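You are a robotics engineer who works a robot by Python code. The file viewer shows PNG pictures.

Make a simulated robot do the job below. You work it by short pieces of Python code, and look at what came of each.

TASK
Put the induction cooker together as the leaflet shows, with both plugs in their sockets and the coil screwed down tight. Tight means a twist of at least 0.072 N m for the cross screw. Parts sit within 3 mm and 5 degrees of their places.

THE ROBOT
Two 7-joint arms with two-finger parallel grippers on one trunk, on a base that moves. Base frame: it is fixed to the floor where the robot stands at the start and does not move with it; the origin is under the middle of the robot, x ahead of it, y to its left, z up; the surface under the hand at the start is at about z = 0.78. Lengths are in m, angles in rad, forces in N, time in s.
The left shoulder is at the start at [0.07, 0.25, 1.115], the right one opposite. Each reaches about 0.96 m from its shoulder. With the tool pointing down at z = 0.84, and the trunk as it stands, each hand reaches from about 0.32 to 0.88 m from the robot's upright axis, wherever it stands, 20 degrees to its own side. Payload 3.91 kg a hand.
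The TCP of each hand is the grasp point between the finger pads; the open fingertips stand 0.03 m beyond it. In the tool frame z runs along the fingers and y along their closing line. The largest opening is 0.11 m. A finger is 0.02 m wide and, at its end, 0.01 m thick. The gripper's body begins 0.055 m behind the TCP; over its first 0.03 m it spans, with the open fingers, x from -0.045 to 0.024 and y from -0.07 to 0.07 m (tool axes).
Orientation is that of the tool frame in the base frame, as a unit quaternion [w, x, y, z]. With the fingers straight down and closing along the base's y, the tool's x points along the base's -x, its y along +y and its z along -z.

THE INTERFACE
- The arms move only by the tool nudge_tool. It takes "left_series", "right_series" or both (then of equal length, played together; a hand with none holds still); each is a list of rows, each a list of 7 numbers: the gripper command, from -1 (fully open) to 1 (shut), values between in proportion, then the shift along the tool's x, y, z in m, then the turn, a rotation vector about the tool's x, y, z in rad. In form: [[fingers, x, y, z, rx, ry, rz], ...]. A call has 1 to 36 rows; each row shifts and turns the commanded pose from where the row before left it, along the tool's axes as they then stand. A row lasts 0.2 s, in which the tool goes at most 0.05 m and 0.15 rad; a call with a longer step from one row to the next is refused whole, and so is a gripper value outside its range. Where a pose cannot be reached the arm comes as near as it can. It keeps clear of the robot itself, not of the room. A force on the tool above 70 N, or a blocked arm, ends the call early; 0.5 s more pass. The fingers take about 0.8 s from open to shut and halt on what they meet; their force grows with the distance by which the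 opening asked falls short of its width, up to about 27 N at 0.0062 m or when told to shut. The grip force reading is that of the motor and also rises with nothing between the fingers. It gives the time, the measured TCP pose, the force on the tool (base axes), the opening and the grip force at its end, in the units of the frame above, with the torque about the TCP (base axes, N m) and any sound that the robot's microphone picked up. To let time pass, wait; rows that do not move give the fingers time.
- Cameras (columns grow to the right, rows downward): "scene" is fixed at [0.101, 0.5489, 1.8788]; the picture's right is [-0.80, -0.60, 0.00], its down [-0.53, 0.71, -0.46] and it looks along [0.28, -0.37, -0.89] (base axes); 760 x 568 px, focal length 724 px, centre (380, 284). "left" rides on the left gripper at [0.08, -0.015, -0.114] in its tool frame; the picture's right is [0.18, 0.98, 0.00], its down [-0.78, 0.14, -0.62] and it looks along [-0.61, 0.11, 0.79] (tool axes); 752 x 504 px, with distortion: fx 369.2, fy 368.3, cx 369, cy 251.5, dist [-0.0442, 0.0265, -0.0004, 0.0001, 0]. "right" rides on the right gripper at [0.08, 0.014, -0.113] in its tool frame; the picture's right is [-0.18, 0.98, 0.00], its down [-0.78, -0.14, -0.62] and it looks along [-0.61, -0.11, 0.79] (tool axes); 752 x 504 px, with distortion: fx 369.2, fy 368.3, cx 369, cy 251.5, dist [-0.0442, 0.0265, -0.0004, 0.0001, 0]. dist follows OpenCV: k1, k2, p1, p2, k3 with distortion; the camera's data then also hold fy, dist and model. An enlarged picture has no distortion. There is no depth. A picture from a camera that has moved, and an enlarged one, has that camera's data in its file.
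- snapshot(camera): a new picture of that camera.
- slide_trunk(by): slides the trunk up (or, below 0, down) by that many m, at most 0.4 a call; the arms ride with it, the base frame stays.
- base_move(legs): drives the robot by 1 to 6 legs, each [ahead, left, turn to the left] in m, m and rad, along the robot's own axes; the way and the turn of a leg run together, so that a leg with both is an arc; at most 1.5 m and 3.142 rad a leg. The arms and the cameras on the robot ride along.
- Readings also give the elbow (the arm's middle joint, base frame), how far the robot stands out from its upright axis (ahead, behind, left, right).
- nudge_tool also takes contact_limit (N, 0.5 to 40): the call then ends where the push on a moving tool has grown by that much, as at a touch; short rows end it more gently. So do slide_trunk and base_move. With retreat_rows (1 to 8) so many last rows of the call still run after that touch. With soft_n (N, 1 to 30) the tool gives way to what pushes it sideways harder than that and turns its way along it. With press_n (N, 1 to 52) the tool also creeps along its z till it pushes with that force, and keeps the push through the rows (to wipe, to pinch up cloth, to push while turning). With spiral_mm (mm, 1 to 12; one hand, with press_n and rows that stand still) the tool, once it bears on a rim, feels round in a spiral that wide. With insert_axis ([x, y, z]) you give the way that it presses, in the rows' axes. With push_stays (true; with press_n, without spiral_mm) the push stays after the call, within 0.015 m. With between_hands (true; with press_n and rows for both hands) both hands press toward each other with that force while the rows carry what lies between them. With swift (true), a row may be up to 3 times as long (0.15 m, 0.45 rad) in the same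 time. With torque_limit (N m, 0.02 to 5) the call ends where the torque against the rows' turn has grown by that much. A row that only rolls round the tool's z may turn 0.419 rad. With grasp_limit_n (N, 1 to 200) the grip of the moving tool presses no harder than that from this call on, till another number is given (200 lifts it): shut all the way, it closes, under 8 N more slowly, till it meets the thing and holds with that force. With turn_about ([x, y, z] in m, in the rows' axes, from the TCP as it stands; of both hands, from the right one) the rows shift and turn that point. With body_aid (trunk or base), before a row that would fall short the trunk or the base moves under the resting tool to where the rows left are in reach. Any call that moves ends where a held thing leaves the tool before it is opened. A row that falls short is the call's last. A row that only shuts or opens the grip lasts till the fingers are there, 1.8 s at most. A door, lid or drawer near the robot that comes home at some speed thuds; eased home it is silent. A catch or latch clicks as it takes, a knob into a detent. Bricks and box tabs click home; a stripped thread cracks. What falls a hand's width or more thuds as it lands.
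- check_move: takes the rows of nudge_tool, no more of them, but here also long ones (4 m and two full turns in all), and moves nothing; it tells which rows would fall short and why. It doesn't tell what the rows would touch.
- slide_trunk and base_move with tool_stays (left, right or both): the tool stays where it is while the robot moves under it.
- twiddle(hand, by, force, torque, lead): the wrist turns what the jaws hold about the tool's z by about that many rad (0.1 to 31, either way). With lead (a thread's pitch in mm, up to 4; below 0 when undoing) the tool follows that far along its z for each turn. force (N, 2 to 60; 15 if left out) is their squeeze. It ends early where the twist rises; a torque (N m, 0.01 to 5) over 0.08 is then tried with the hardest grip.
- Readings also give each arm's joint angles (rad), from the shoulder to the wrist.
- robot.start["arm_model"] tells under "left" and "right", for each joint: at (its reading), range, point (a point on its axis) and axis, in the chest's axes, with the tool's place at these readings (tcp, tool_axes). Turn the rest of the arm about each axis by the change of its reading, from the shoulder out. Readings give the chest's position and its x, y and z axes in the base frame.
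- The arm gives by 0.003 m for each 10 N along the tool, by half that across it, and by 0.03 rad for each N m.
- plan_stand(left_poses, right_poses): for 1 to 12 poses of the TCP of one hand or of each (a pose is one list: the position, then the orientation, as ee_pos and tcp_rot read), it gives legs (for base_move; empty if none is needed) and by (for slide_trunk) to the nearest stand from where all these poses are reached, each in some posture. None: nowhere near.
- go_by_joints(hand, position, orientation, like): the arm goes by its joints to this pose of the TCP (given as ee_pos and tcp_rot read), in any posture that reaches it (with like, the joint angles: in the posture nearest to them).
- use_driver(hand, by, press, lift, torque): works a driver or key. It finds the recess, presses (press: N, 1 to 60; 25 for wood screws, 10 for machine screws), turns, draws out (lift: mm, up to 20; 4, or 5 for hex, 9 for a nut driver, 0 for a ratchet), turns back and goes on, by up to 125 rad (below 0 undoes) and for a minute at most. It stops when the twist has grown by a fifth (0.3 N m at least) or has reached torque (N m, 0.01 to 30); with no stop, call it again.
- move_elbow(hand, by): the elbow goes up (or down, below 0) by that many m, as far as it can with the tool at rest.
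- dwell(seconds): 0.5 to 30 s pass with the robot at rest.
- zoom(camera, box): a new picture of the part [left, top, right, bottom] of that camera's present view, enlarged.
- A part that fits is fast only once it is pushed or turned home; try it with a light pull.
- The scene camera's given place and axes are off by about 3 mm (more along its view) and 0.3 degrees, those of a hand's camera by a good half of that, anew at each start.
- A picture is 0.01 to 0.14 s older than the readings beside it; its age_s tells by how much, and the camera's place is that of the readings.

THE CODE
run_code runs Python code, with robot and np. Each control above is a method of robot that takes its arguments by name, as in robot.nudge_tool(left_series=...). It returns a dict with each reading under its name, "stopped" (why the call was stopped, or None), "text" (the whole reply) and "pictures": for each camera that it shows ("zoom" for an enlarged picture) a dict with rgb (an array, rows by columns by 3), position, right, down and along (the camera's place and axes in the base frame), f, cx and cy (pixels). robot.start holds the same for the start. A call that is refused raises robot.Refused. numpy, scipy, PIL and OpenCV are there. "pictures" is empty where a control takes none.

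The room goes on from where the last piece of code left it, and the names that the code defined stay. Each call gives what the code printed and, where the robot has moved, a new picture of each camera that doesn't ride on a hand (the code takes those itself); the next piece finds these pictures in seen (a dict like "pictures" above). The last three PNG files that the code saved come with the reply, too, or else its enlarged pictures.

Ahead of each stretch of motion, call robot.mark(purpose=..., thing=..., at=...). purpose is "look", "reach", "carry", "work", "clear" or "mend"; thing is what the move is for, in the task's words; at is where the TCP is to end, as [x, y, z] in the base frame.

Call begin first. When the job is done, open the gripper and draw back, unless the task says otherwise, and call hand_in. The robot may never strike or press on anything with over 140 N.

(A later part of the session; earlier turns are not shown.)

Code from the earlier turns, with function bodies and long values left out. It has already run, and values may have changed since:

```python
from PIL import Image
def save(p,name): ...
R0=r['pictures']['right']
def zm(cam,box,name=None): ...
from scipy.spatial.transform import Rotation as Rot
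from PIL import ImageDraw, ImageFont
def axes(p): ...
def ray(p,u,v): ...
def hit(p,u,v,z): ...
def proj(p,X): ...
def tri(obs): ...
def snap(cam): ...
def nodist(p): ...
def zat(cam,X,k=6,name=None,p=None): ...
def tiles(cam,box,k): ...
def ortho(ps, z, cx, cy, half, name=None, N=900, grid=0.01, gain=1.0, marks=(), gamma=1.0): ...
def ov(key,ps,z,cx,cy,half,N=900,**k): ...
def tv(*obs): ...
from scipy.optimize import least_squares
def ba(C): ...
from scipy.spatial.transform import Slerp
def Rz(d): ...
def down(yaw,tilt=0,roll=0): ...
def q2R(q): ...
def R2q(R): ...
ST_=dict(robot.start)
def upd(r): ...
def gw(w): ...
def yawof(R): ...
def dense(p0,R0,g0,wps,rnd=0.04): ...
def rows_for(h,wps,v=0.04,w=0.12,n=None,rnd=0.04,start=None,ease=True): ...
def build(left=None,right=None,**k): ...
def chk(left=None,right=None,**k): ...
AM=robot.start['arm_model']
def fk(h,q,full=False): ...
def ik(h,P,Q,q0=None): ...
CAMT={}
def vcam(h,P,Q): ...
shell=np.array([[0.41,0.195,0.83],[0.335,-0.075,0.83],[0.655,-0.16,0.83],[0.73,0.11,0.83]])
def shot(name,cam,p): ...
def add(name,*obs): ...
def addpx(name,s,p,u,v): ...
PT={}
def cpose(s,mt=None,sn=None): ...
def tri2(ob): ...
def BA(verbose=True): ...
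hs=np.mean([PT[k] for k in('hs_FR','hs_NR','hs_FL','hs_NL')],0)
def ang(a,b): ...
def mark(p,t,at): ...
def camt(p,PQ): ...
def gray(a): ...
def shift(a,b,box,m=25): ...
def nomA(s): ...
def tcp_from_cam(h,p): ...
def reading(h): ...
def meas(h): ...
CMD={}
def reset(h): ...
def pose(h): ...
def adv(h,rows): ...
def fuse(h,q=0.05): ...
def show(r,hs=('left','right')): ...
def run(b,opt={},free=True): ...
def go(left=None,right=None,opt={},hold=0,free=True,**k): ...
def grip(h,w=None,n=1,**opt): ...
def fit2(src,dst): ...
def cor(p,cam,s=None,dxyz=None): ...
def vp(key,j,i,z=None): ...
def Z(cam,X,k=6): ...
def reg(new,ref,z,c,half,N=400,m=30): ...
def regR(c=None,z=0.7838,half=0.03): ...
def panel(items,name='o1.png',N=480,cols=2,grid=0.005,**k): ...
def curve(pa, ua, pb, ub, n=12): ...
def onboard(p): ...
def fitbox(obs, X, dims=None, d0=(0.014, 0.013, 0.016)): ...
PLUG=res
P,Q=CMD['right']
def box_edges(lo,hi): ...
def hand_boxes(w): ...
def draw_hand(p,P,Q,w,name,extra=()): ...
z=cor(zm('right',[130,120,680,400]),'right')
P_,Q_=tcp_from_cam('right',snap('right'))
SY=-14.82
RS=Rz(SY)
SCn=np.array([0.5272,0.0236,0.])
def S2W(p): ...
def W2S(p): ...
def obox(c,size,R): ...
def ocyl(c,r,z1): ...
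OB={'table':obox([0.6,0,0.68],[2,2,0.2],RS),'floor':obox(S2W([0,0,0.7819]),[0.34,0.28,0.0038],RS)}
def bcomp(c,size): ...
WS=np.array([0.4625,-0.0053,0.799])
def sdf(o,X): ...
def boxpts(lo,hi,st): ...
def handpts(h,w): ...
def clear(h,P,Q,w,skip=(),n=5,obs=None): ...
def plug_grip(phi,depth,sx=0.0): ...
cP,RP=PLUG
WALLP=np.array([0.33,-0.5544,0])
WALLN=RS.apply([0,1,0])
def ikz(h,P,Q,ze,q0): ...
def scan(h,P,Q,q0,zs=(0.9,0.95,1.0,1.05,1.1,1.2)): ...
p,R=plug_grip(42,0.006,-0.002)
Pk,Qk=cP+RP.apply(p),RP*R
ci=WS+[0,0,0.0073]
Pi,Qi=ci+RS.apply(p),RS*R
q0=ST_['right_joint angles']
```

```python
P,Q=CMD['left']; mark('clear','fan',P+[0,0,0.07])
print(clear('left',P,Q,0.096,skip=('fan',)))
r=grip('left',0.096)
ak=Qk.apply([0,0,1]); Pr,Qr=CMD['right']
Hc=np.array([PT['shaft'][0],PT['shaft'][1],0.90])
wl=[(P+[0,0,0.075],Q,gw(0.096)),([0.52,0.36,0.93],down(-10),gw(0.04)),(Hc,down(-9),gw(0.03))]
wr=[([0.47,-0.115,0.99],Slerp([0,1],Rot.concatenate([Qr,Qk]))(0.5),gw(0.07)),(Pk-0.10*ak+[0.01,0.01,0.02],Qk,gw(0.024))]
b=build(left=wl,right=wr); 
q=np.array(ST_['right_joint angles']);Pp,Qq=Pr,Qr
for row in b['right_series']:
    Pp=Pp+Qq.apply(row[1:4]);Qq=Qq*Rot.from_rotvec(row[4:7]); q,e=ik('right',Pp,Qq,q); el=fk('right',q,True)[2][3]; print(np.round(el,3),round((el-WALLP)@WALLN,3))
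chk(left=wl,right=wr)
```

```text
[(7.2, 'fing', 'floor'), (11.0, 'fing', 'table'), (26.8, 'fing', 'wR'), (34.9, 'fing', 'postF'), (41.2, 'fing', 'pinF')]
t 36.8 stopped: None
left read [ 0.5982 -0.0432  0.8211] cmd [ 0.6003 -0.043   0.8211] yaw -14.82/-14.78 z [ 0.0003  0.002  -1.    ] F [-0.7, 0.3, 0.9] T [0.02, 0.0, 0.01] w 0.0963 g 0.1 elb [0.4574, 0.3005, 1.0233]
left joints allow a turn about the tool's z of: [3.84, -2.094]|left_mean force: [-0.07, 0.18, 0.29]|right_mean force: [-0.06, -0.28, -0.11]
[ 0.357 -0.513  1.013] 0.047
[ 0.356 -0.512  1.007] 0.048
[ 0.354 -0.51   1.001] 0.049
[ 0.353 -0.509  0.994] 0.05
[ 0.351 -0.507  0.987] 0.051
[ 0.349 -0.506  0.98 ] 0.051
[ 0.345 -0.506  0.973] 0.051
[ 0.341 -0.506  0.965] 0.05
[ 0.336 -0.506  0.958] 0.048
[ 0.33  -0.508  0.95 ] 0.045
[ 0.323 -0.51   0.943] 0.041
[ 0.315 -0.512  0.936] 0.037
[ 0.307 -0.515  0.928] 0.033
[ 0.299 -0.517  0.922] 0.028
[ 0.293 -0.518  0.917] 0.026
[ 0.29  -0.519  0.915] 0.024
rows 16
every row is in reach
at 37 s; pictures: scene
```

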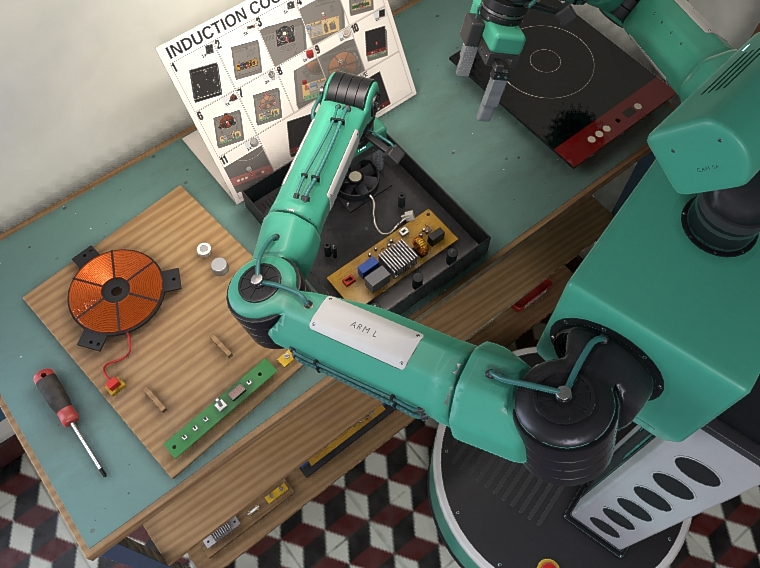

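```python
wr=[([0.465,-0.11,1.0],Slerp([0,1],Rot.concatenate([Qr,Qk]))(0.5),gw(0.07)),(Pk+[0.0,-0.02,0.12],Qk,gw(0.024))]
mark('reach','fan plug',Pk)
r=go(left=wl,right=wr); print(r['right_joint angles'],(np.array(r['right_elbow'])-WALLP)@WALLN)
save(snap('left'),'l.png'); save(snap('right'),'r.png')
```

```text
t 41.5 stopped: None
left read [0.4988 0.4209 0.9002] cmd [0.5001 0.4216 0.8996] yaw -9.29/-9.16 z [ 0.  0. -1.] F [0.7, -1.3, 0.1] T [-0.01, 0.01, 0.0] w 0.0305 g 0.0 elb [0.1936, 0.6324, 1.089]
right read [ 0.4673 -0.0749  0.943 ] cmd [ 0.4684 -0.076   0.9429] yaw 20.49/20.45 z [ 0.1927  0.5669 -0.8009] F [-0.2, -0.4, 0.3] T [0.03, 0.0, 0.0] w 0.0242 g 0.0 elb [0.3254, -0.5058, 0.9388]
left joints allow a turn about the tool's z of: [3.491, -2.443]|right joints allow a turn about the tool's z of: [5.585, -0.698]
[0.908, 0.719, -0.88, 2.264, -1.88, 1.388, -2.304] 0.04580667744241095
at 41 s; pictures: scene, l.png, r.png
```

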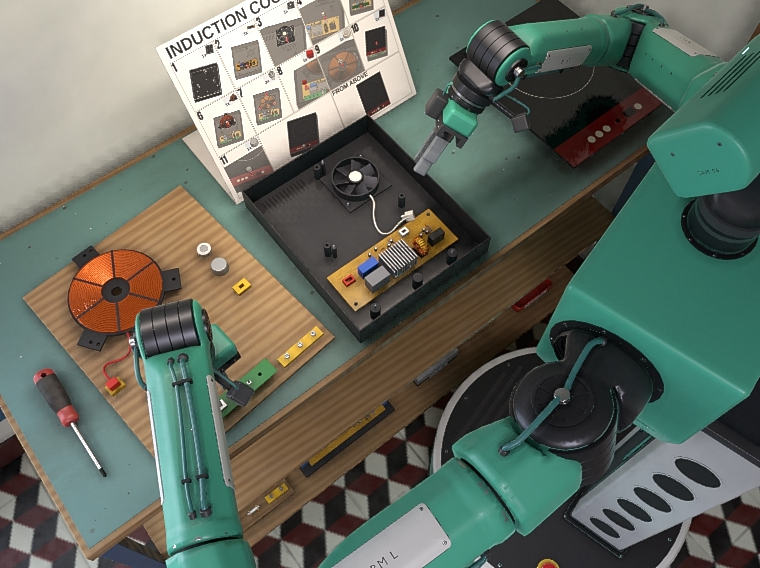

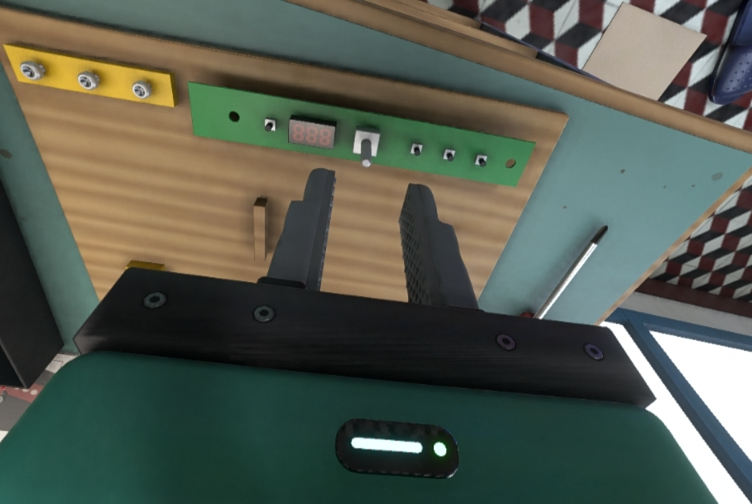

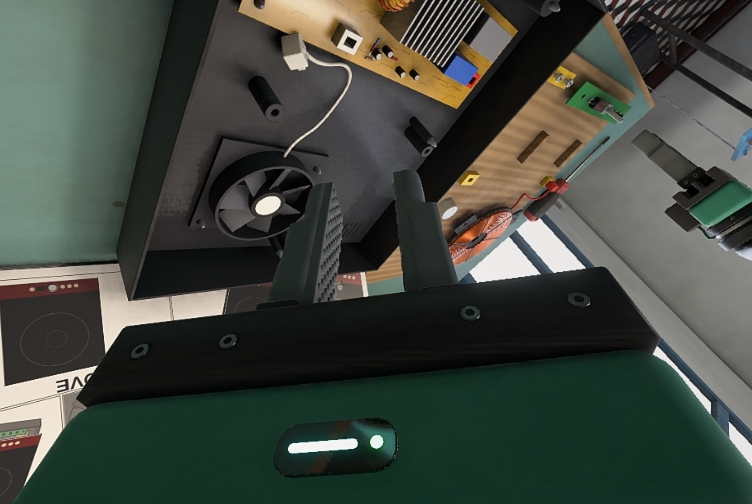

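```python
q0=ST_['right_joint angles']; P,Q=fk('right',q0); print(fk('right',q0,True)[2][3])
scan('right',P,Q,q0,zs=(0.97,1.0,1.03,1.06,1.1,1.15))
```

```text
[ 0.3221 -0.5026  0.9374]
   [ 1.01  0.77 -1.    2.26 -1.85  1.29 -2.27] 0.0 elbow [ 0.327 -0.518  0.97 ] wall 0.034
   [ 1.12  0.81 -1.12  2.26 -1.82  1.21 -2.25] 0.0 elbow [ 0.331 -0.529  1.   ] wall 0.024
   [ 1.23  0.84 -1.25  2.26 -1.8   1.12 -2.23] 0.0 elbow [ 0.334 -0.537  1.03 ] wall 0.018
   [ 1.34  0.86 -1.38  2.26 -1.78  1.04 -2.21] 0.0 elbow [ 0.337 -0.542  1.06 ] wall 0.013
   [ 1.5   0.87 -1.56  2.26 -1.75  0.93 -2.18] 0.0 elbow [ 0.34  -0.545  1.1  ] wall 0.012
   [ 1.7   0.86 -1.79  2.26 -1.71  0.79 -2.15] 0.0 elbow [ 0.343 -0.542  1.15 ] wall 0.016
at 41 s; pictures: none, as the robot has not moved
```

```python
RTa=cor(tiles('right',[180,0,560,280],3),'right')
r=upd(robot.move_elbow(hand='right',by=0.08)); show(r,['right']); fuse('right',0.3)
pre=Pk-0.015*ak
wp=[(Pk-0.05*ak+[0,0.012,0.012],Qk),(pre,Qk)]
b=build(right=wp,v=0.025); P,Q=CMD['right']
for row in b['right_series']:
    P=P+Q.apply(row[1:4]);Q=Q*Rot.from_rotvec(row[4:7]); print(P,clear('right',P,Q,0.024,n=2))
r=run(b); print((np.array(r['right_elbow'])-WALLP)@WALLN)
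save(snap('right'),'r.png')
```

```text
t 42.4 stopped: None
right read [ 0.4684 -0.075   0.9428] cmd [ 0.4684 -0.076   0.9429] yaw 20.35/20.45 z [ 0.1951  0.5671 -0.8002] F [-0.5, 0.2, 0.6] T [-0.02, -0.02, 0.0] w 0.0242 g 0.1 elb [0.3308, -0.5323, 1.0087]
[ 0.4673 -0.075   0.9346] [(72.0, 'fing', 'wR'), (88.2, 'fing', 'postR')]
[ 0.4651 -0.0747  0.9179] [(56.6, 'fing', 'wR'), (73.3, 'fing', 'postR')]
[ 0.4625 -0.0742  0.8969] [(39.0, 'fing', 'wR'), (55.3, 'fing', 'postR')]
[ 0.4613 -0.0729  0.8759] [(24.2, 'fing', 'wR'), (36.5, 'fing', 'postR')]
[ 0.4627 -0.0701  0.855 ] [(10.5, 'fing', 'wR'), (17.9, 'fing', 'postR')]
[ 0.465  -0.0674  0.8414] [(4.9, 'fing', 'wR'), (10.1, 'fing', 'postR')]
[ 0.4661 -0.0661  0.8345] [(2.2, 'fing', 'wR'), (8.4, 'fing', 'postR')]
t 44.0 stopped: None
right read [ 0.4647 -0.0645  0.8349] cmd [ 0.4656 -0.0659  0.8347] yaw 20.37/20.42 z [ 0.1933  0.5668 -0.8009] F [1.0, -0.1, -0.6] T [-0.02, -0.03, -0.01] w 0.0242 g 0.1 elb [0.3108, -0.5241, 0.9587]
right joints allow a turn about the tool's z of: [6.109, -1.92]
0.02438100715211618
at 44 s; pictures: scene, r.png
```

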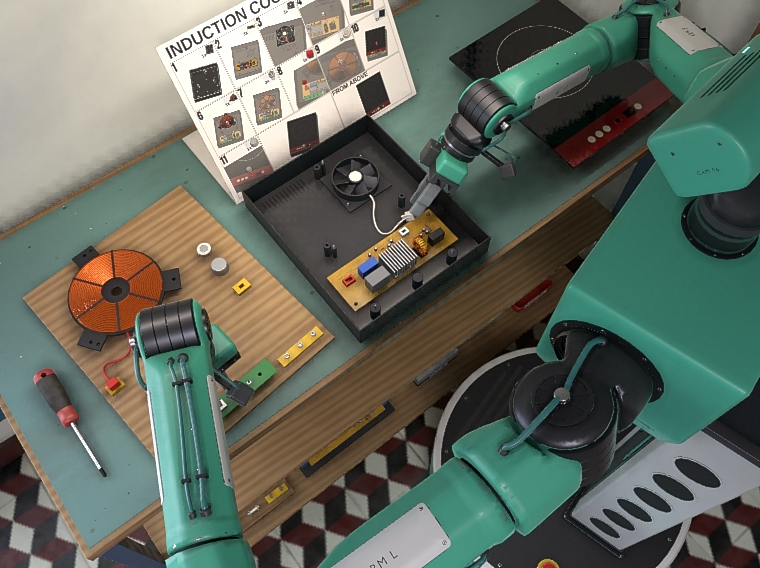

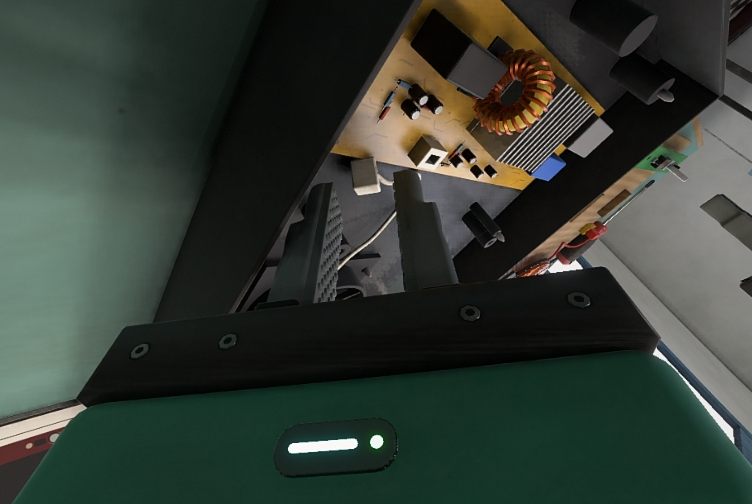

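```python
zs=cor(zat('scene',cP+[0,0.005,0.005],14),'scene'); zr=cor(zat('right',cP+[0,0.005,0.005],5),'right')
P,Q=CMD['right']
def plug_edges(c,R,d=(0.0118,0.0132,0.0146)):
    d=np.array(d)/2; E=box_edges(-d,d)+box_edges([-0.0026,-0.004,-d[2]-0.0062],[0.0026,0.004,-d[2]])
    return [(c+R.apply(a),c+R.apply(b)) for a,b in E]
ex=plug_edges(cP,RP)+[(WS+RS.apply(a),WS+RS.apply(b)) for a,b in box_edges([-0.006,-0.0075,-0.009],[0.006,0.0075,0])]
draw_hand(zs,P,Q,0.0242,'z1.png',ex); P_,Q_=tcp_from_cam('right',snap('right')); draw_hand(zr,P_,Q_,0.0242,'z2.png',ex); save(zr,'z3.png'); print(P_)
```

```text
[ 0.4652 -0.0666  0.8348]
at 44 s; pictures: z1.png, z2.png, z3.png
```

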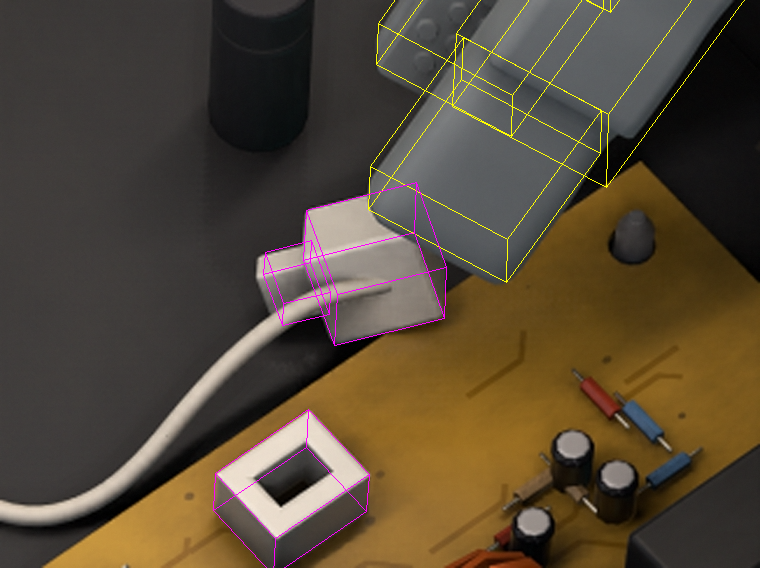

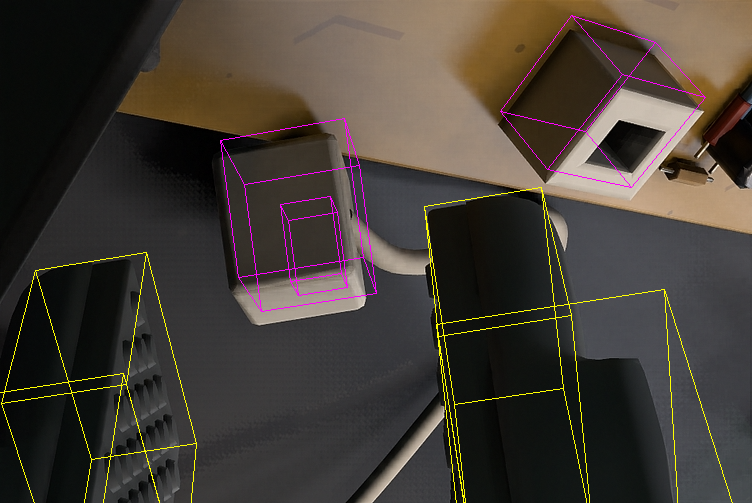

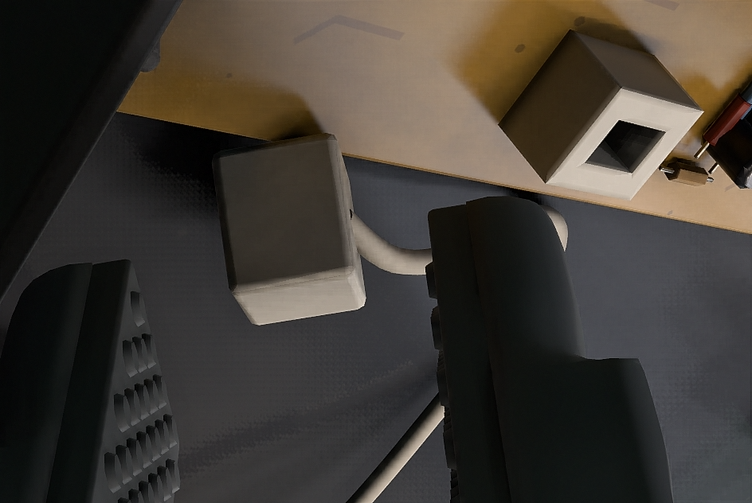

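```python
zr2=dict(zr); zr2['position']=np.array(zr['position'])+Q.apply([0.00086,0.00066,0.00076])
L_=curve(zr2,[(360,238),(385,257),(410,263),(428,262)],zs,[(385,288),(350,289),(320,297),(290,315),(250,343),(215,375),(180,415)])
print(Qk.inv().apply(L_-Pk))
```

```text
[[-0.0004  0.0059  0.0352]
 [-0.0034  0.008   0.0365]
 [-0.0038  0.0104  0.0349]
 [-0.0023  0.0122  0.0317]]
at 44 s; pictures: none, as the robot has not moved
```

```python
Pk2=Pk+Qk.apply([-0.0005,0,0.0003])
r=go(right=[(Pk2,Qk,gw(0.019))],v=0.007)
zr=cor(zat('right',cP,5,'z2.png'),'right')
r=grip('right',None)
zs=cor(zat('scene',cP+[0,0.005,0.005],14,'z1.png'),'scene'); zr=cor(zat('right',cP,5,'z3.png'),'right')
```

```text
t 45.6 stopped: None
right read [ 0.4685 -0.057   0.8224] cmd [ 0.4694 -0.0573  0.8225] yaw 20.56/20.48 z [ 0.1896  0.5643 -0.8035] F [-0.5, -0.6, -0.1] T [0.0, 0.01, 0.01] w 0.0192 g 0.0 elb [0.3118, -0.5178, 0.951]
right joints allow a turn about the tool's z of: [6.109, -2.094]
t 46.1 stopped: None
right read [ 0.4685 -0.0571  0.8224] cmd [ 0.4694 -0.0573  0.8225] yaw 20.55/20.48 z [ 0.1951  0.5695 -0.7985] F [0.8, -0.3, -0.5] T [0.03, -0.02, 0.0] w 0.0111 g 26.4 elb [0.3114, -0.5156, 0.9482]
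right joints allow a turn about the tool's z of: [6.109, -2.094]|left_mean force: [0.29, 0.31, -0.17]|right_mean force: [-0.15, 0.05, -0.15]
at 46 s; pictures: scene, z2.png, z1.png, z3.png
```

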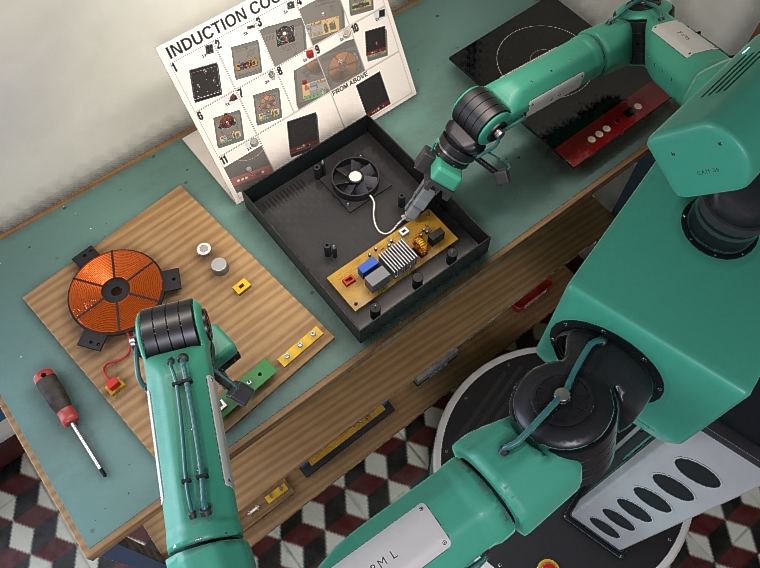

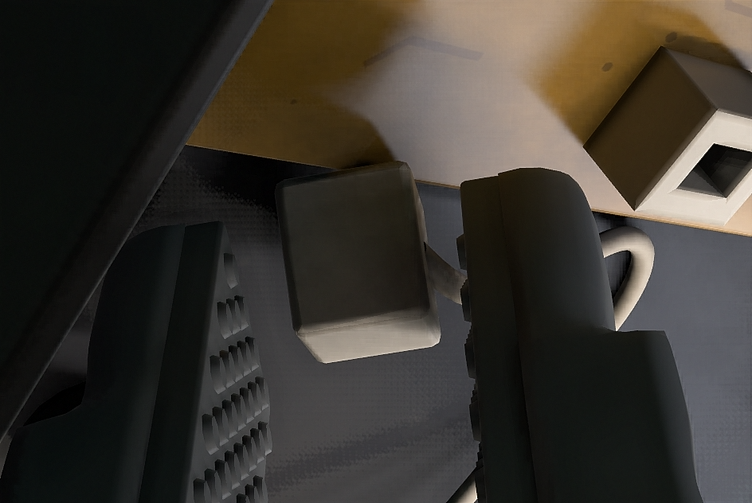

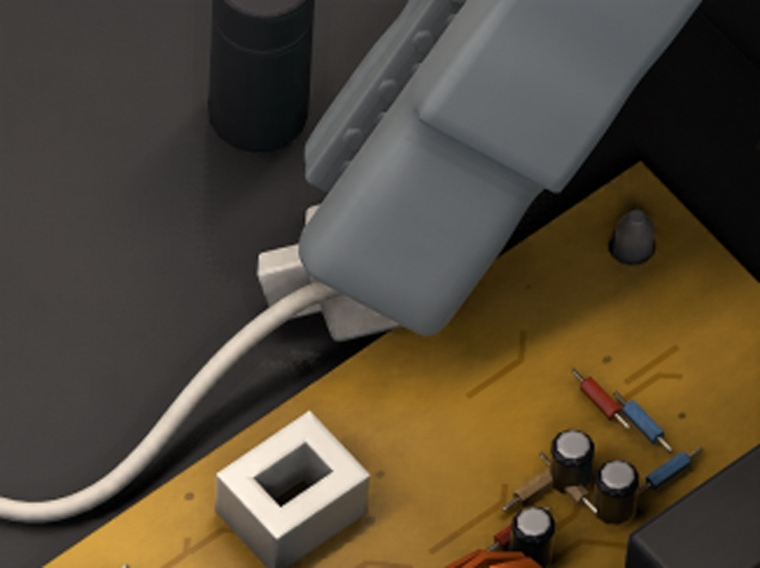

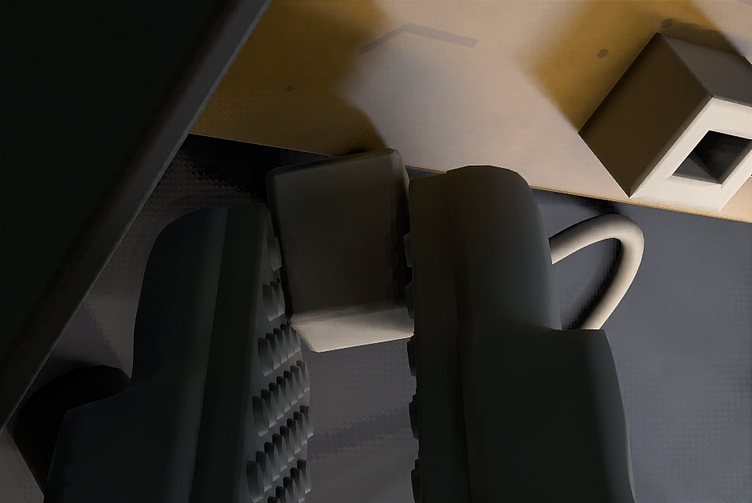

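```python
P,Q=CMD['right']; cT=Q.inv().apply(cP-P); RT_=Q.inv()*RP; print(cT)
Qi=RS*RT_.inv(); hov=WS+[0,0,0.0073+0.007+0.005]
sl=Slerp([0,1],Rot.concatenate([Q,Qi]))
way=[(cP+[0,0.004,0.022],0.0),(cP+[0,0.012,0.04],0.25),(hov+[0.004,-0.012,0.022],0.5),(hov+[0,-0.004,0.018],0.75),(hov+[0,0,0.012],1.0),(hov,1.0)]
wp=[(c-sl(t).apply(cT),sl(t)) for c,t in way]
b=build(right=wp,v=0.015,w=0.14,rnd=0.01); q=np.array(ST_['right_joint angles'])
for row in b['right_series']:
    P=P+Q.apply(row[1:4]);Q=Q*Rot.from_rotvec(row[4:7]); q,e=ik('right',P,Q,q); el=fk('right',q,True)[2][3]; print(P,clear('right',P,Q,0.011,n=2),np.round(el,3),round((el-WALLP)@WALLN,3))
print(robot.check_move(**b)['text'])
```

```text
[ 0.0024 -0.      0.0336]
[ 0.4694 -0.0562  0.8283] [(7.7, 'fing', 'postR'), (8.7, 'fing', 'mb')] [ 0.317 -0.515  0.951] 0.035
[ 0.4694 -0.054   0.8398] [(8.8, 'fing', 'postR'), (18.2, 'fing', 'mb')] [ 0.322 -0.513  0.955] 0.038
[ 0.4697 -0.0521  0.8472] [(11.6, 'fing', 'postR'), (23.6, 'fing', 'mb')] [ 0.324 -0.511  0.955] 0.04
[ 0.4699 -0.0507  0.8513] [(14.0, 'fing', 'postR'), (26.8, 'fing', 'mb')] [ 0.324 -0.509  0.951] 0.043
[ 0.4701 -0.0492  0.8553] [(16.9, 'fing', 'postR'), (30.5, 'fing', 'mb')] [ 0.324 -0.506  0.948] 0.045
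[ 0.4699 -0.0476  0.8585] [(20.0, 'fing', 'postR'), (34.1, 'fing', 'mb')] [ 0.324 -0.504  0.944] 0.047
[ 0.4692 -0.0459  0.8611] [(23.4, 'fing', 'postR'), (37.2, 'fing', 'mb')] [ 0.323 -0.501  0.94 ] 0.049
[ 0.4681 -0.0441  0.863 ] [(27.0, 'fing', 'postR'), (38.1, 'fing', 'wsock')] [ 0.322 -0.499  0.935] 0.051
[ 0.4665 -0.0423  0.8641] [(31.0, 'fing', 'postR'), (36.7, 'fing', 'toroid')] [ 0.32  -0.497  0.93 ] 0.053
[ 0.4648 -0.0404  0.8647] [(33.0, 'fing', 'toroid'), (35.1, 'fing', 'postR')] [ 0.318 -0.494  0.925] 0.055
[ 0.4633 -0.0387  0.8647] [(29.6, 'fing', 'toroid'), (36.6, 'fing', 'relay')] [ 0.316 -0.492  0.919] 0.057
[ 0.462  -0.037   0.8642] [(26.8, 'fing', 'toroid'), (35.3, 'fing', 'relay')] [ 0.313 -0.49   0.912] 0.058
[ 0.4607 -0.0354  0.8631] [(24.4, 'fing', 'toroid'), (34.0, 'fing', 'wsock')] [ 0.31  -0.487  0.906] 0.06
[ 0.4596 -0.0339  0.8618] [(22.7, 'fing', 'toroid'), (32.3, 'fing', 'wsock')] [ 0.306 -0.484  0.899] 0.062
[ 0.4587 -0.0327  0.8604] [(21.8, 'fing', 'toroid'), (30.8, 'fing', 'wsock')] [ 0.302 -0.482  0.892] 0.063
[ 0.4579 -0.0316  0.8589] [(20.5, 'fing', 'toroid'), (29.4, 'fing', 'wsock')] [ 0.298 -0.479  0.885] 0.065
[ 0.4574 -0.0306  0.8573] [(19.0, 'fing', 'toroid'), (28.4, 'fing', 'wsock')] [ 0.294 -0.476  0.878] 0.067
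[ 0.4569 -0.0299  0.8555] [(17.1, 'fing', 'toroid'), (27.0, 'fing', 'relay')] [ 0.289 -0.473  0.871] 0.069
[ 0.4566 -0.0293  0.8535] [(15.0, 'fing', 'toroid'), (25.8, 'fing', 'wsock')] [ 0.284 -0.469  0.864] 0.071
[ 0.4563 -0.0288  0.8465] [(13.0, 'fing', 'toroid'), (19.0, 'fing', 'wsock')] [ 0.28  -0.468  0.86 ] 0.07
[ 0.4563 -0.0288  0.8416] [(13.0, 'fing', 'toroid'), (14.3, 'fing', 'wsock')] [ 0.278 -0.469  0.858] 0.069
every row is in reach
at 46 s; pictures: scene
```

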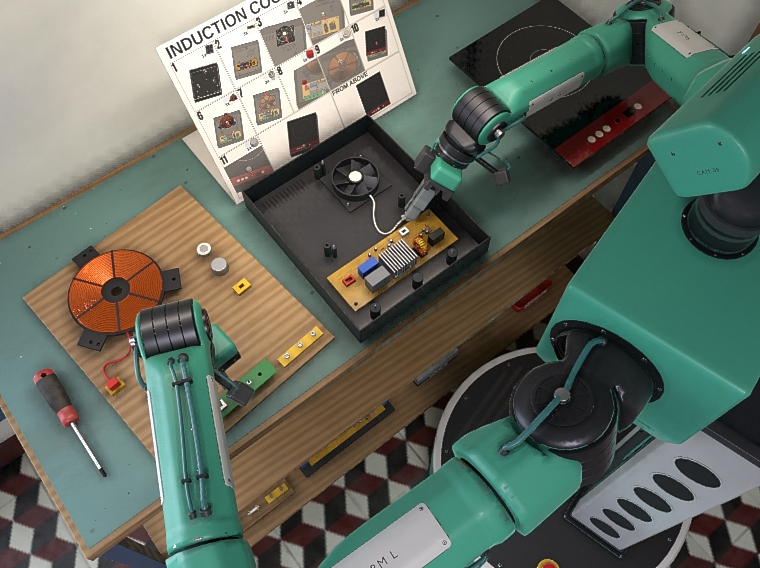

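```python
mark('carry','fan plug',wp[-1][0]+[0,0,-0.012])
r=upd(robot.move_elbow(hand='right',by=0.11)); show(r,['right']); fuse('right',0.2)
b=build(right=wp,v=0.015,w=0.14,rnd=0.01)
r=run(b); print((np.array(r['right_elbow'])-WALLP)@WALLN)
P,Q=CMD['right']; c=P+Q.apply(cT)
zs=cor(zat('scene',WS+[0,0,0.012],14,'z1.png'),'scene'); zr=cor(zat('right',WS+[0,0,0.012],4,'z3.png'),'right'); save(snap('right'),'r.png')
```

```text
t 47.4 stopped: None
right read [ 0.4694 -0.0556  0.8223] cmd [ 0.4694 -0.0573  0.8225] yaw 20.32/20.48 z [ 0.1969  0.5673 -0.7996] F [0.1, -0.7, -0.4] T [-0.03, 0.0, 0.04] w 0.0111 g 27.1 elb [0.3575, -0.5205, 1.0545]
t 51.9 stopped: None
right read [ 0.4546 -0.0301  0.8424] cmd [ 0.4557 -0.0296  0.8421] yaw -104.44/-104.72 z [ 0.1701  0.6461 -0.744 ] F [0.8, -0.2, -0.4] T [0.02, 0.01, -0.01] w 0.0112 g 27.4 elb [0.3305, -0.5159, 0.9717]
right joints allow a turn about the tool's z of: [3.665, -4.363]
0.03734715686275922
at 52 s; pictures: scene, z1.png, z3.png, r.png
```

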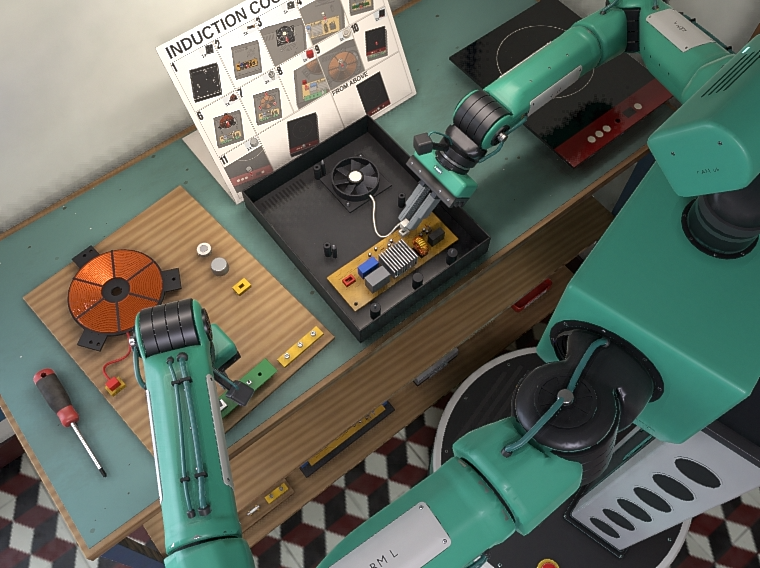

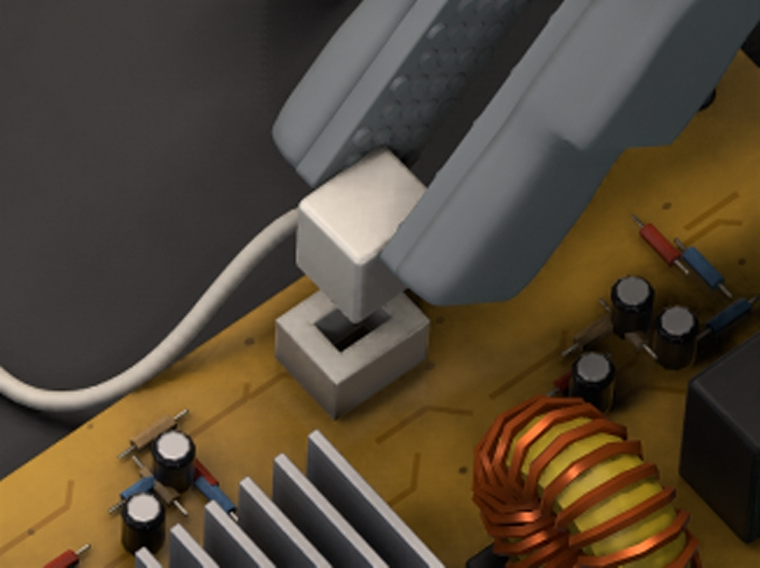

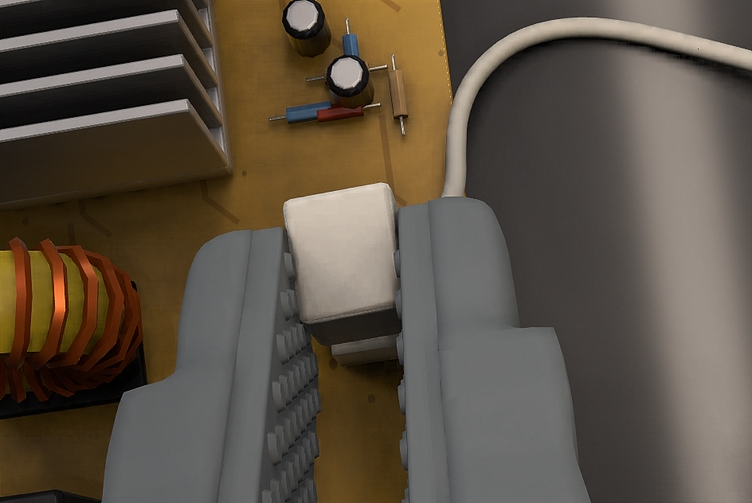

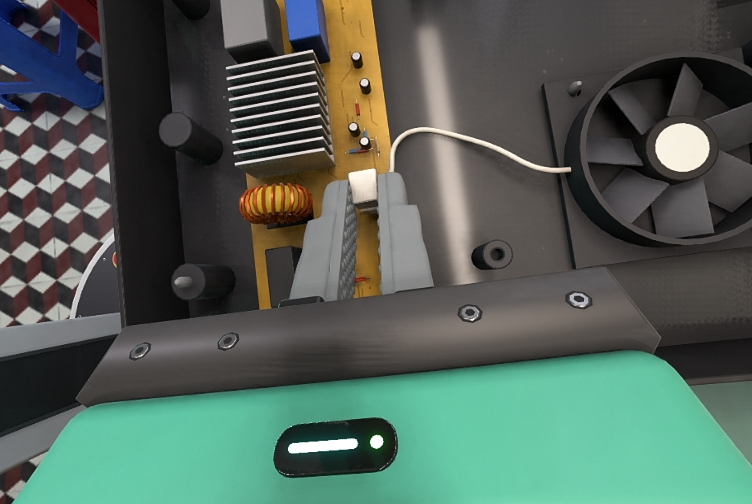

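```python
def regpts(obs,sig=0.0015):
    # shift to add to the camera's place so that the rays pass through known points
    def f(t):
        r=[]
        for p,u,v,X in obs:
            o,d=ray(p,u,v); r+=list(np.cross(np.array(X)-o-t,d)/0.0002)
        return np.r_[r,t/sig]
    s=least_squares(f,np.zeros(3),x_scale=0.001); print('reg',s.x,np.round(np.linalg.norm(s.fun[:-3].reshape(-1,3),axis=1)*0.2,2)); return s.x
def mv(p,t):
    if isinstance(p,list): return [mv(q,t) for q in p]
    d=dict(p); d['position']=np.array(p['position'])+t; return d
capA=tv(('s1',211,253),('s2',866,252))[0]; capB=tv(('s1',164,265),('s2',820,265))[0]; hsC=tv(('s1',272,317),('s2',808,326))[0]; print(capA,capB,hsC)
Rf=cor(snap('right'),'right')
t=regpts([(zr,346,73,capA),(zr,302,17,capB),(zr,188,104,hsC),(Rf,497,254,PT['postR']),(Rf,181,282,PT['cpinR']),(Rf,574,85,PT['fpinL'])])
zr2=mv(zr,t)
ob=[(zs,(1,1,1),299,205),(zs,(1,-1,1),384,148),(zs,(-1,1,1),358,262),(zs,(1,1,-1),296,262),(zs,(-1,1,-1),356,321),
    (zr2,(-1,1,1),283,199),(zr2,(1,1,1),390,182),(zr2,(1,-1,1),398,308),(zr2,(-1,-1,1),300,323)]
c2,R2=fitbox(ob,c,dims=(0.0117,0.0131,0.0145))
print('expected',c); tip=c2+R2.apply([0,0,-0.0143]); print('tip',tip,'socket',WS,'rot err',np.degrees((R2*RS.inv()).as_rotvec()))
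ex=plug_edges(c2,R2)+[(WS+RS.apply(a),WS+RS.apply(b)) for a,b in box_edges([-0.006,-0.0075,-0.009],[0.006,0.0075,0])]
draw_hand(zs,P,Q,0.0112,'z1.png',ex); draw_hand(zr2,P,Q,0.0112,'z2.png',ex)
```

```text
[0.4697 0.0224 0.7982] [0.4673 0.0318 0.7981] [0.4508 0.0194 0.8166]
reg [0.0016 0.0016 0.0012] [0.39 0.4  0.55 0.81 1.01 1.  ]
rms 0.5011123798750686 c [ 0.4613 -0.0065  0.8185] dims [0.014 0.013 0.016]
lead [ 0.9635 -0.2677  0.0054] across [ 0.2677  0.9635 -0.0061] up [-0.0035  0.0073  1.    ]
expected [ 0.4619 -0.0061  0.8187]
tip [ 0.4614 -0.0066  0.8042] socket [ 0.4625 -0.0053  0.799 ] rot err [-0.4173 -0.2051 -0.7094]
at 52 s; pictures: z1.png, z2.png
```

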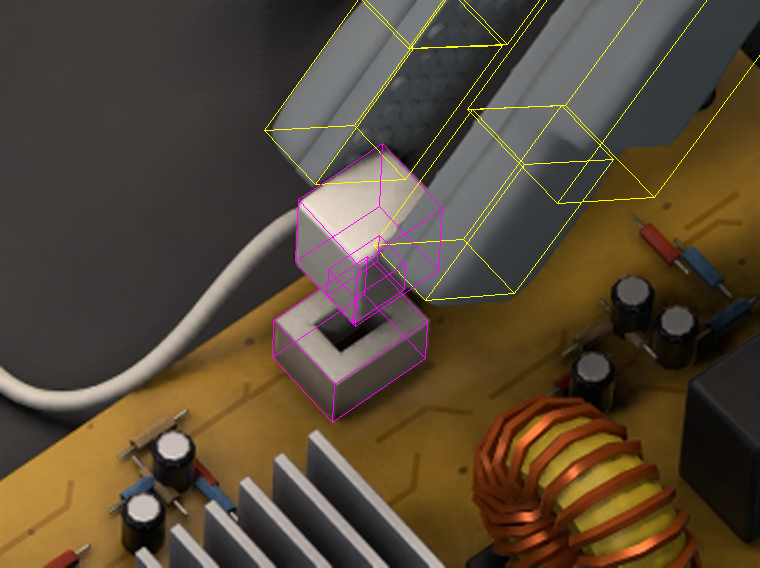

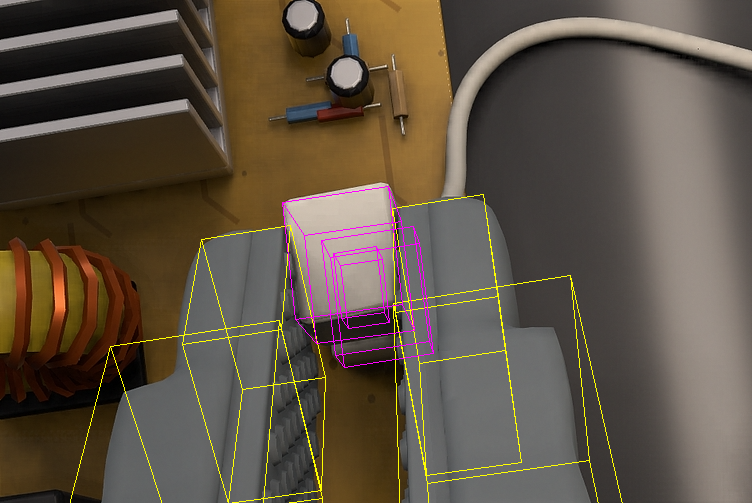

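```python
P,Q=CMD['right']; c=P+Q.apply(cT); Q1=Rot.from_rotvec(np.radians([0.3,0.15,0.6]))*Q; c1=c+[0.0008,0.0010,-0.002]; P1=c1-Q1.apply(cT); Z0=P1[2]+0.002
r=go(right=[(P1,Q1),(P1+[0,0,-0.0125],Q1)],v=0.002,rnd=0.001,opt=dict(contact_limit=7))
print('sunk',Z0-CMD['right'][0][2])
zs=cor(zat('scene',WS+[0,0,0.012],14,'z1.png'),'scene'); zr=cor(zat('right',WS+[0,0,0.012],4,'z3.png'),'right')
```

```text
t 54.2 stopped: stopped in row 9 (right hand): the force on the tool changed by as much as was asked; the commanded pose now lies on the row's line, as far along as the tool got
right read [ 0.457  -0.0286  0.8326] cmd [ 0.4573 -0.0289  0.8332] yaw -104.00/-104.11 z [ 0.1567  0.6557 -0.7386] F [0.5, -0.7, -1.6] T [-0.06, 0.02, 0.01] w 0.0112 g 27.1 elb [0.3301, -0.5122, 0.9697]
right joints allow a turn about the tool's z of: [3.665, -4.363]|stopped in row 9 (right hand): the force on the tool changed by as much as was asked; the commanded pose now lies on the row's line, as far along as the tool got
sunk 0.00879344024061679
at 54 s; pictures: scene, z1.png, z3.png
```

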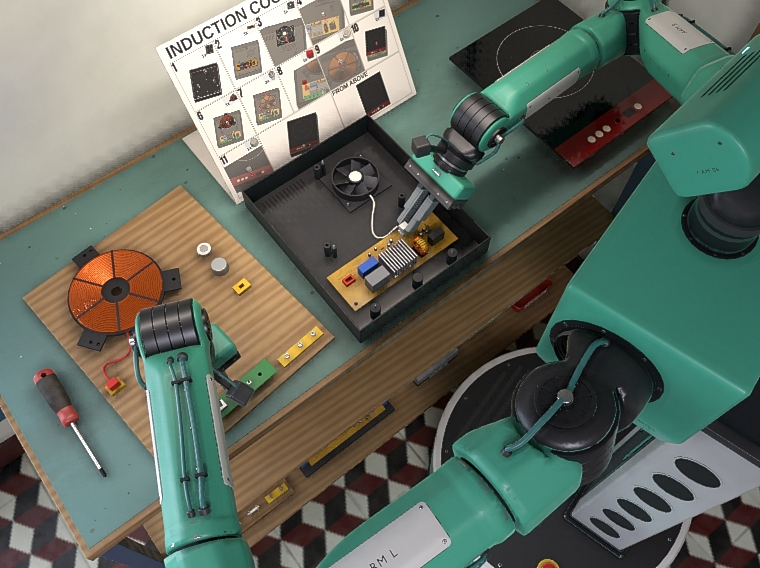

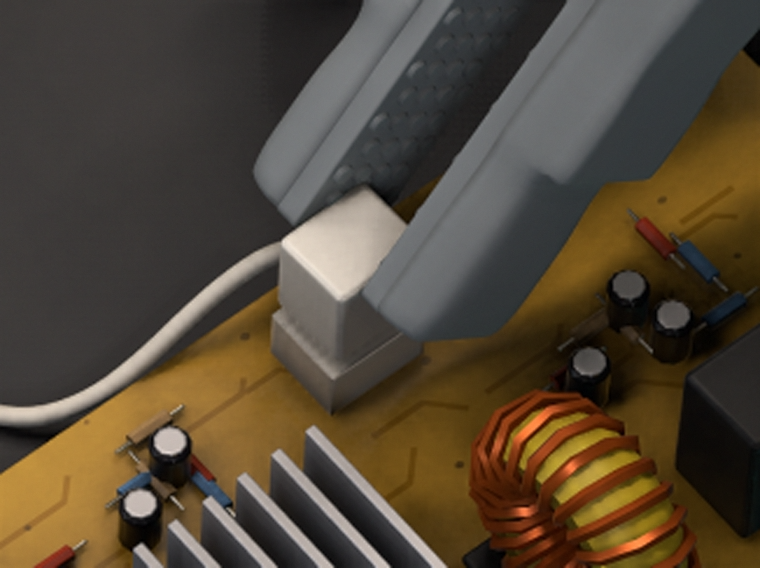

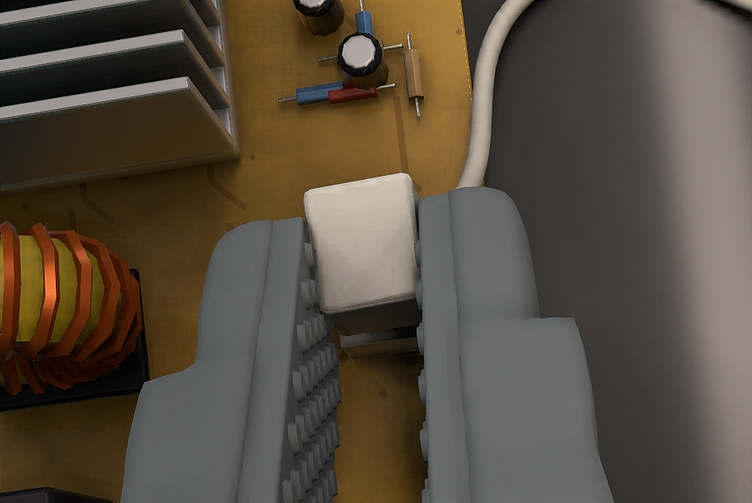

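```python
P,Q=CMD['right']; ax=Q.inv().apply([0,0,-1]); mark('work','fan plug',P+[0,0,-0.003])
r=run({'right_series':[[1,0,0,0,0,0,0]]*6},dict(press_n=16,insert_axis=[float(x) for x in ax]))
print(r['text']); print('sunk',Z0-CMD['right'][0][2])
zs=cor(zat('scene',WS+[0,0,0.012],14,'z1.png'),'scene'); zr=cor(zat('right',WS+[0,0,0.012],4,'z3.png'),'right')
```

```text
t 55.5 stopped: None
right read [ 0.4574 -0.0286  0.8297] cmd [ 0.4576 -0.0294  0.8297] yaw -104.06/-104.08 z [ 0.164   0.6681 -0.7258] F [-0.8, -1.9, 17.2] T [0.26, -0.05, 0.01] w 0.0112 g 26.9 elb [0.3308, -0.5161, 0.9665]
right joints allow a turn about the tool's z of: [3.84, -4.363]|heard: snap|left_mean force: [-0.11, 0.16, -0.03]|right_mean force: [-0.81, -1.61, 11.8]
t: 55.5
left_ee_pos: [0.4985, 0.4208, 0.9007]
left_tcp_rot: [0.001, 0.081, 0.997, 0.0]
left_force: [0.0, -0.2, 0.3]
left_mean force: [-0.11, 0.16, -0.03]
left_torque: [0.0, -0.01, -0.05]
left_width: 0.0305
left_gripper_force: 0.0
left_joint angles: [1.347, 1.306, -1.391, 1.97, 1.501, -1.559, 0.499]
left_elbow: [0.1909, 0.6314, 1.0959]
right_ee_pos: [0.4574, -0.0286, 0.8297]
right_tcp_rot: [-0.229, 0.732, 0.572, 0.291]
right_force: [-0.8, -1.9, 17.2]
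right_mean force: [-0.81, -1.61, 11.8]
right_torque: [0.26, -0.05, 0.01]
right_width: 0.0112
right_gripper_force: 26.9
right_joint angles: [1.019, 0.77, -1.403, 2.169, -2.049, 0.845, 0.04]
right_elbow: [0.3308, -0.5161, 0.9665]
right joints allow a turn about the tool's z of: [3.84, -4.363]
trunk travel left (down, up): [-0.556, 0.384]
robot x, y, heading: [0.0026, 0.001, 0.0]
stands out: [0.553, 0.29, 0.706, 0.587]
chest position: [0.0021, 0.0008, 1.1212]
chest axes: [[1.0, 0.0, -0.0019], [0.0, 1.0, -0.0006], [0.0019, 0.0006, 1.0]]
heard: snap
stops so far: 1
sunk 0.012234821561918685
at 56 s; pictures: scene, z1.png, z3.png
```

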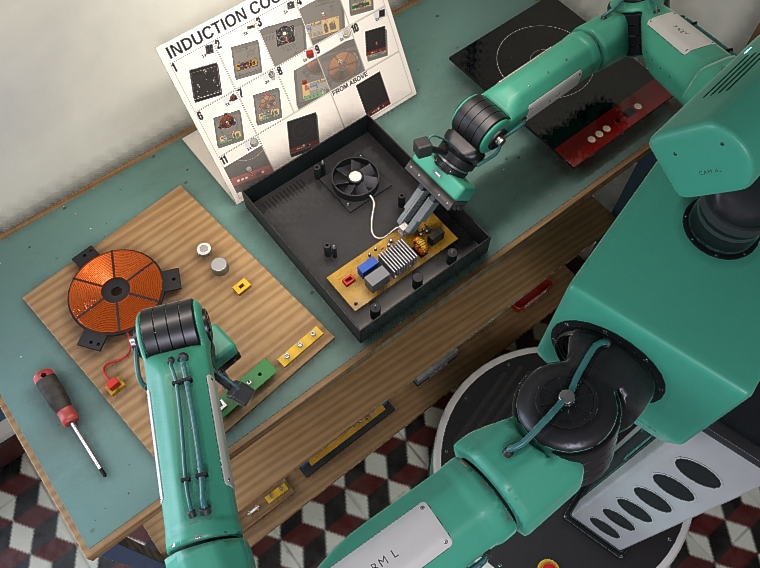

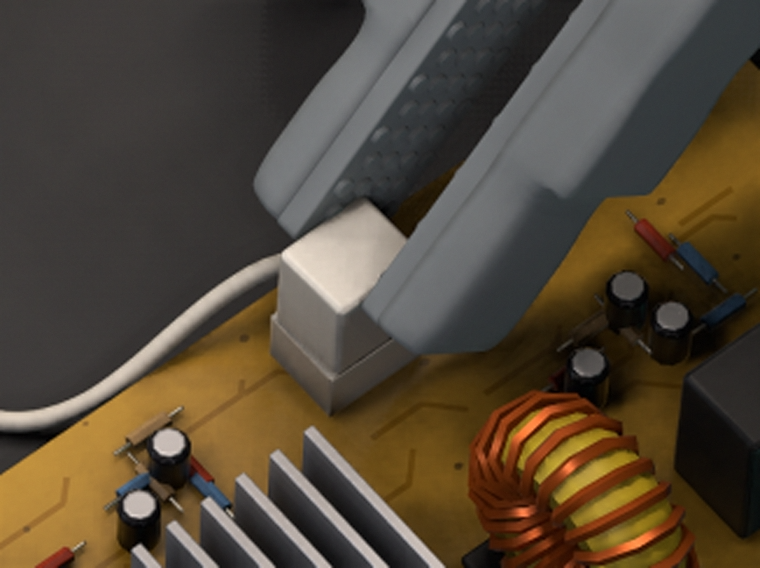

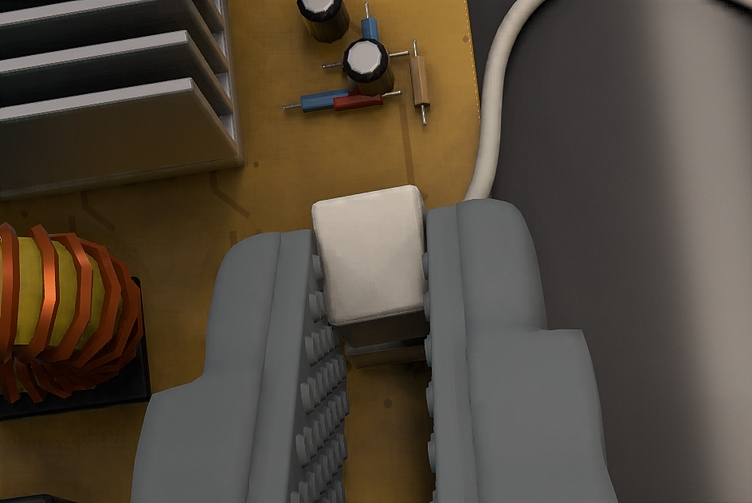

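```python
pins=np.array([PT[k] for k in('cpinL','cpinR','postF','postL','postR')]+[[0.48,0.13,0.8],[0.571,0.012,0.82]])
ims=[];cands=[((0.34,-0.22,1.12),0,-5,-35),((0.35,-0.22,1.12),15,-8,-28),((0.36,-0.20,1.12),25,-12,-22),((0.37,-0.23,1.12),35,-16,-20)]
def simpath(h,rows,every=3):
    P,Q=CMD[h]; q=np.array(ST_[h+'_joint angles']); out=[]
    for n,row in enumerate(rows):
        P=P+Q.apply(row[1:4]);Q=Q*Rot.from_rotvec(row[4:7]); q,e=ik(h,P,Q,q); el=fk(h,q,True)[2][3]
        out.append((el[2],(el-WALLP)@WALLN,e))
    out=np.array(out); print('elbow z min/end %.3f %.3f wall min/end %.3f %.3f ikerr %.2f'%(out[:,0].min(),out[-1,0],out[:,1].min(),out[-1,1],out[:,2].max()),np.round(q,2))
P0,Q0=CMD['right']
for camp,yaw,tilt,roll in cands:
    Q=down(yaw,tilt,roll);P=np.array(camp)-Q.apply(CAMT['right'][0]); c=vcam('right',P,Q)
    im=Image.fromarray(R0['rgb']); d=ImageDraw.Draw(im); uv=proj(c,shell); d.line([tuple(x) for x in uv]+[tuple(uv[0])],fill=(255,255,0),width=2)
    for u,v in proj(c,pins): d.ellipse([u-3,v-3,u+3,v+3],fill=(255,0,0))
    ims.append(np.array(im)); print(P,Q.apply([0,0,1])); simpath('right',rows_for('right',[(P0+[0,-0.015,0.05],Q0),(P,Q)]))
Image.fromarray(np.vstack([np.hstack(ims[:2]),np.hstack(ims[2:])])).save('o1.png')
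```

```text
[ 0.428  -0.1674  1.0254] [ 0.0714  0.5736 -0.816 ]
elbow z min/end 0.974 1.092 wall min/end -0.063 -0.063 ikerr 0.00 [ 1.38  1.11 -1.16  2.3  -1.31  1.21 -2.  ]
[ 0.4301 -0.1573  1.0245] [-0.0028  0.4853 -0.8744]
elbow z min/end 0.974 1.091 wall min/end -0.033 -0.033 ikerr 0.00 [ 1.4   1.01 -1.16  2.25 -1.3   1.36 -2.2 ]
[ 0.4393 -0.1317  1.0278] [ 0.0164  0.421  -0.9069]
elbow z min/end 0.974 1.100 wall min/end 0.002 0.002 ikerr 0.00 [ 1.46  0.9  -1.2   2.22 -1.36  1.41 -2.29]
[ 0.4438 -0.1485  1.0342] [ 0.016   0.4287 -0.9033]
elbow z min/end 0.974 1.097 wall min/end -0.011 -0.011 ikerr 0.00 [ 1.44  0.94 -1.16  2.21 -1.34  1.43 -2.52]
at 56 s; pictures: o1.png
```

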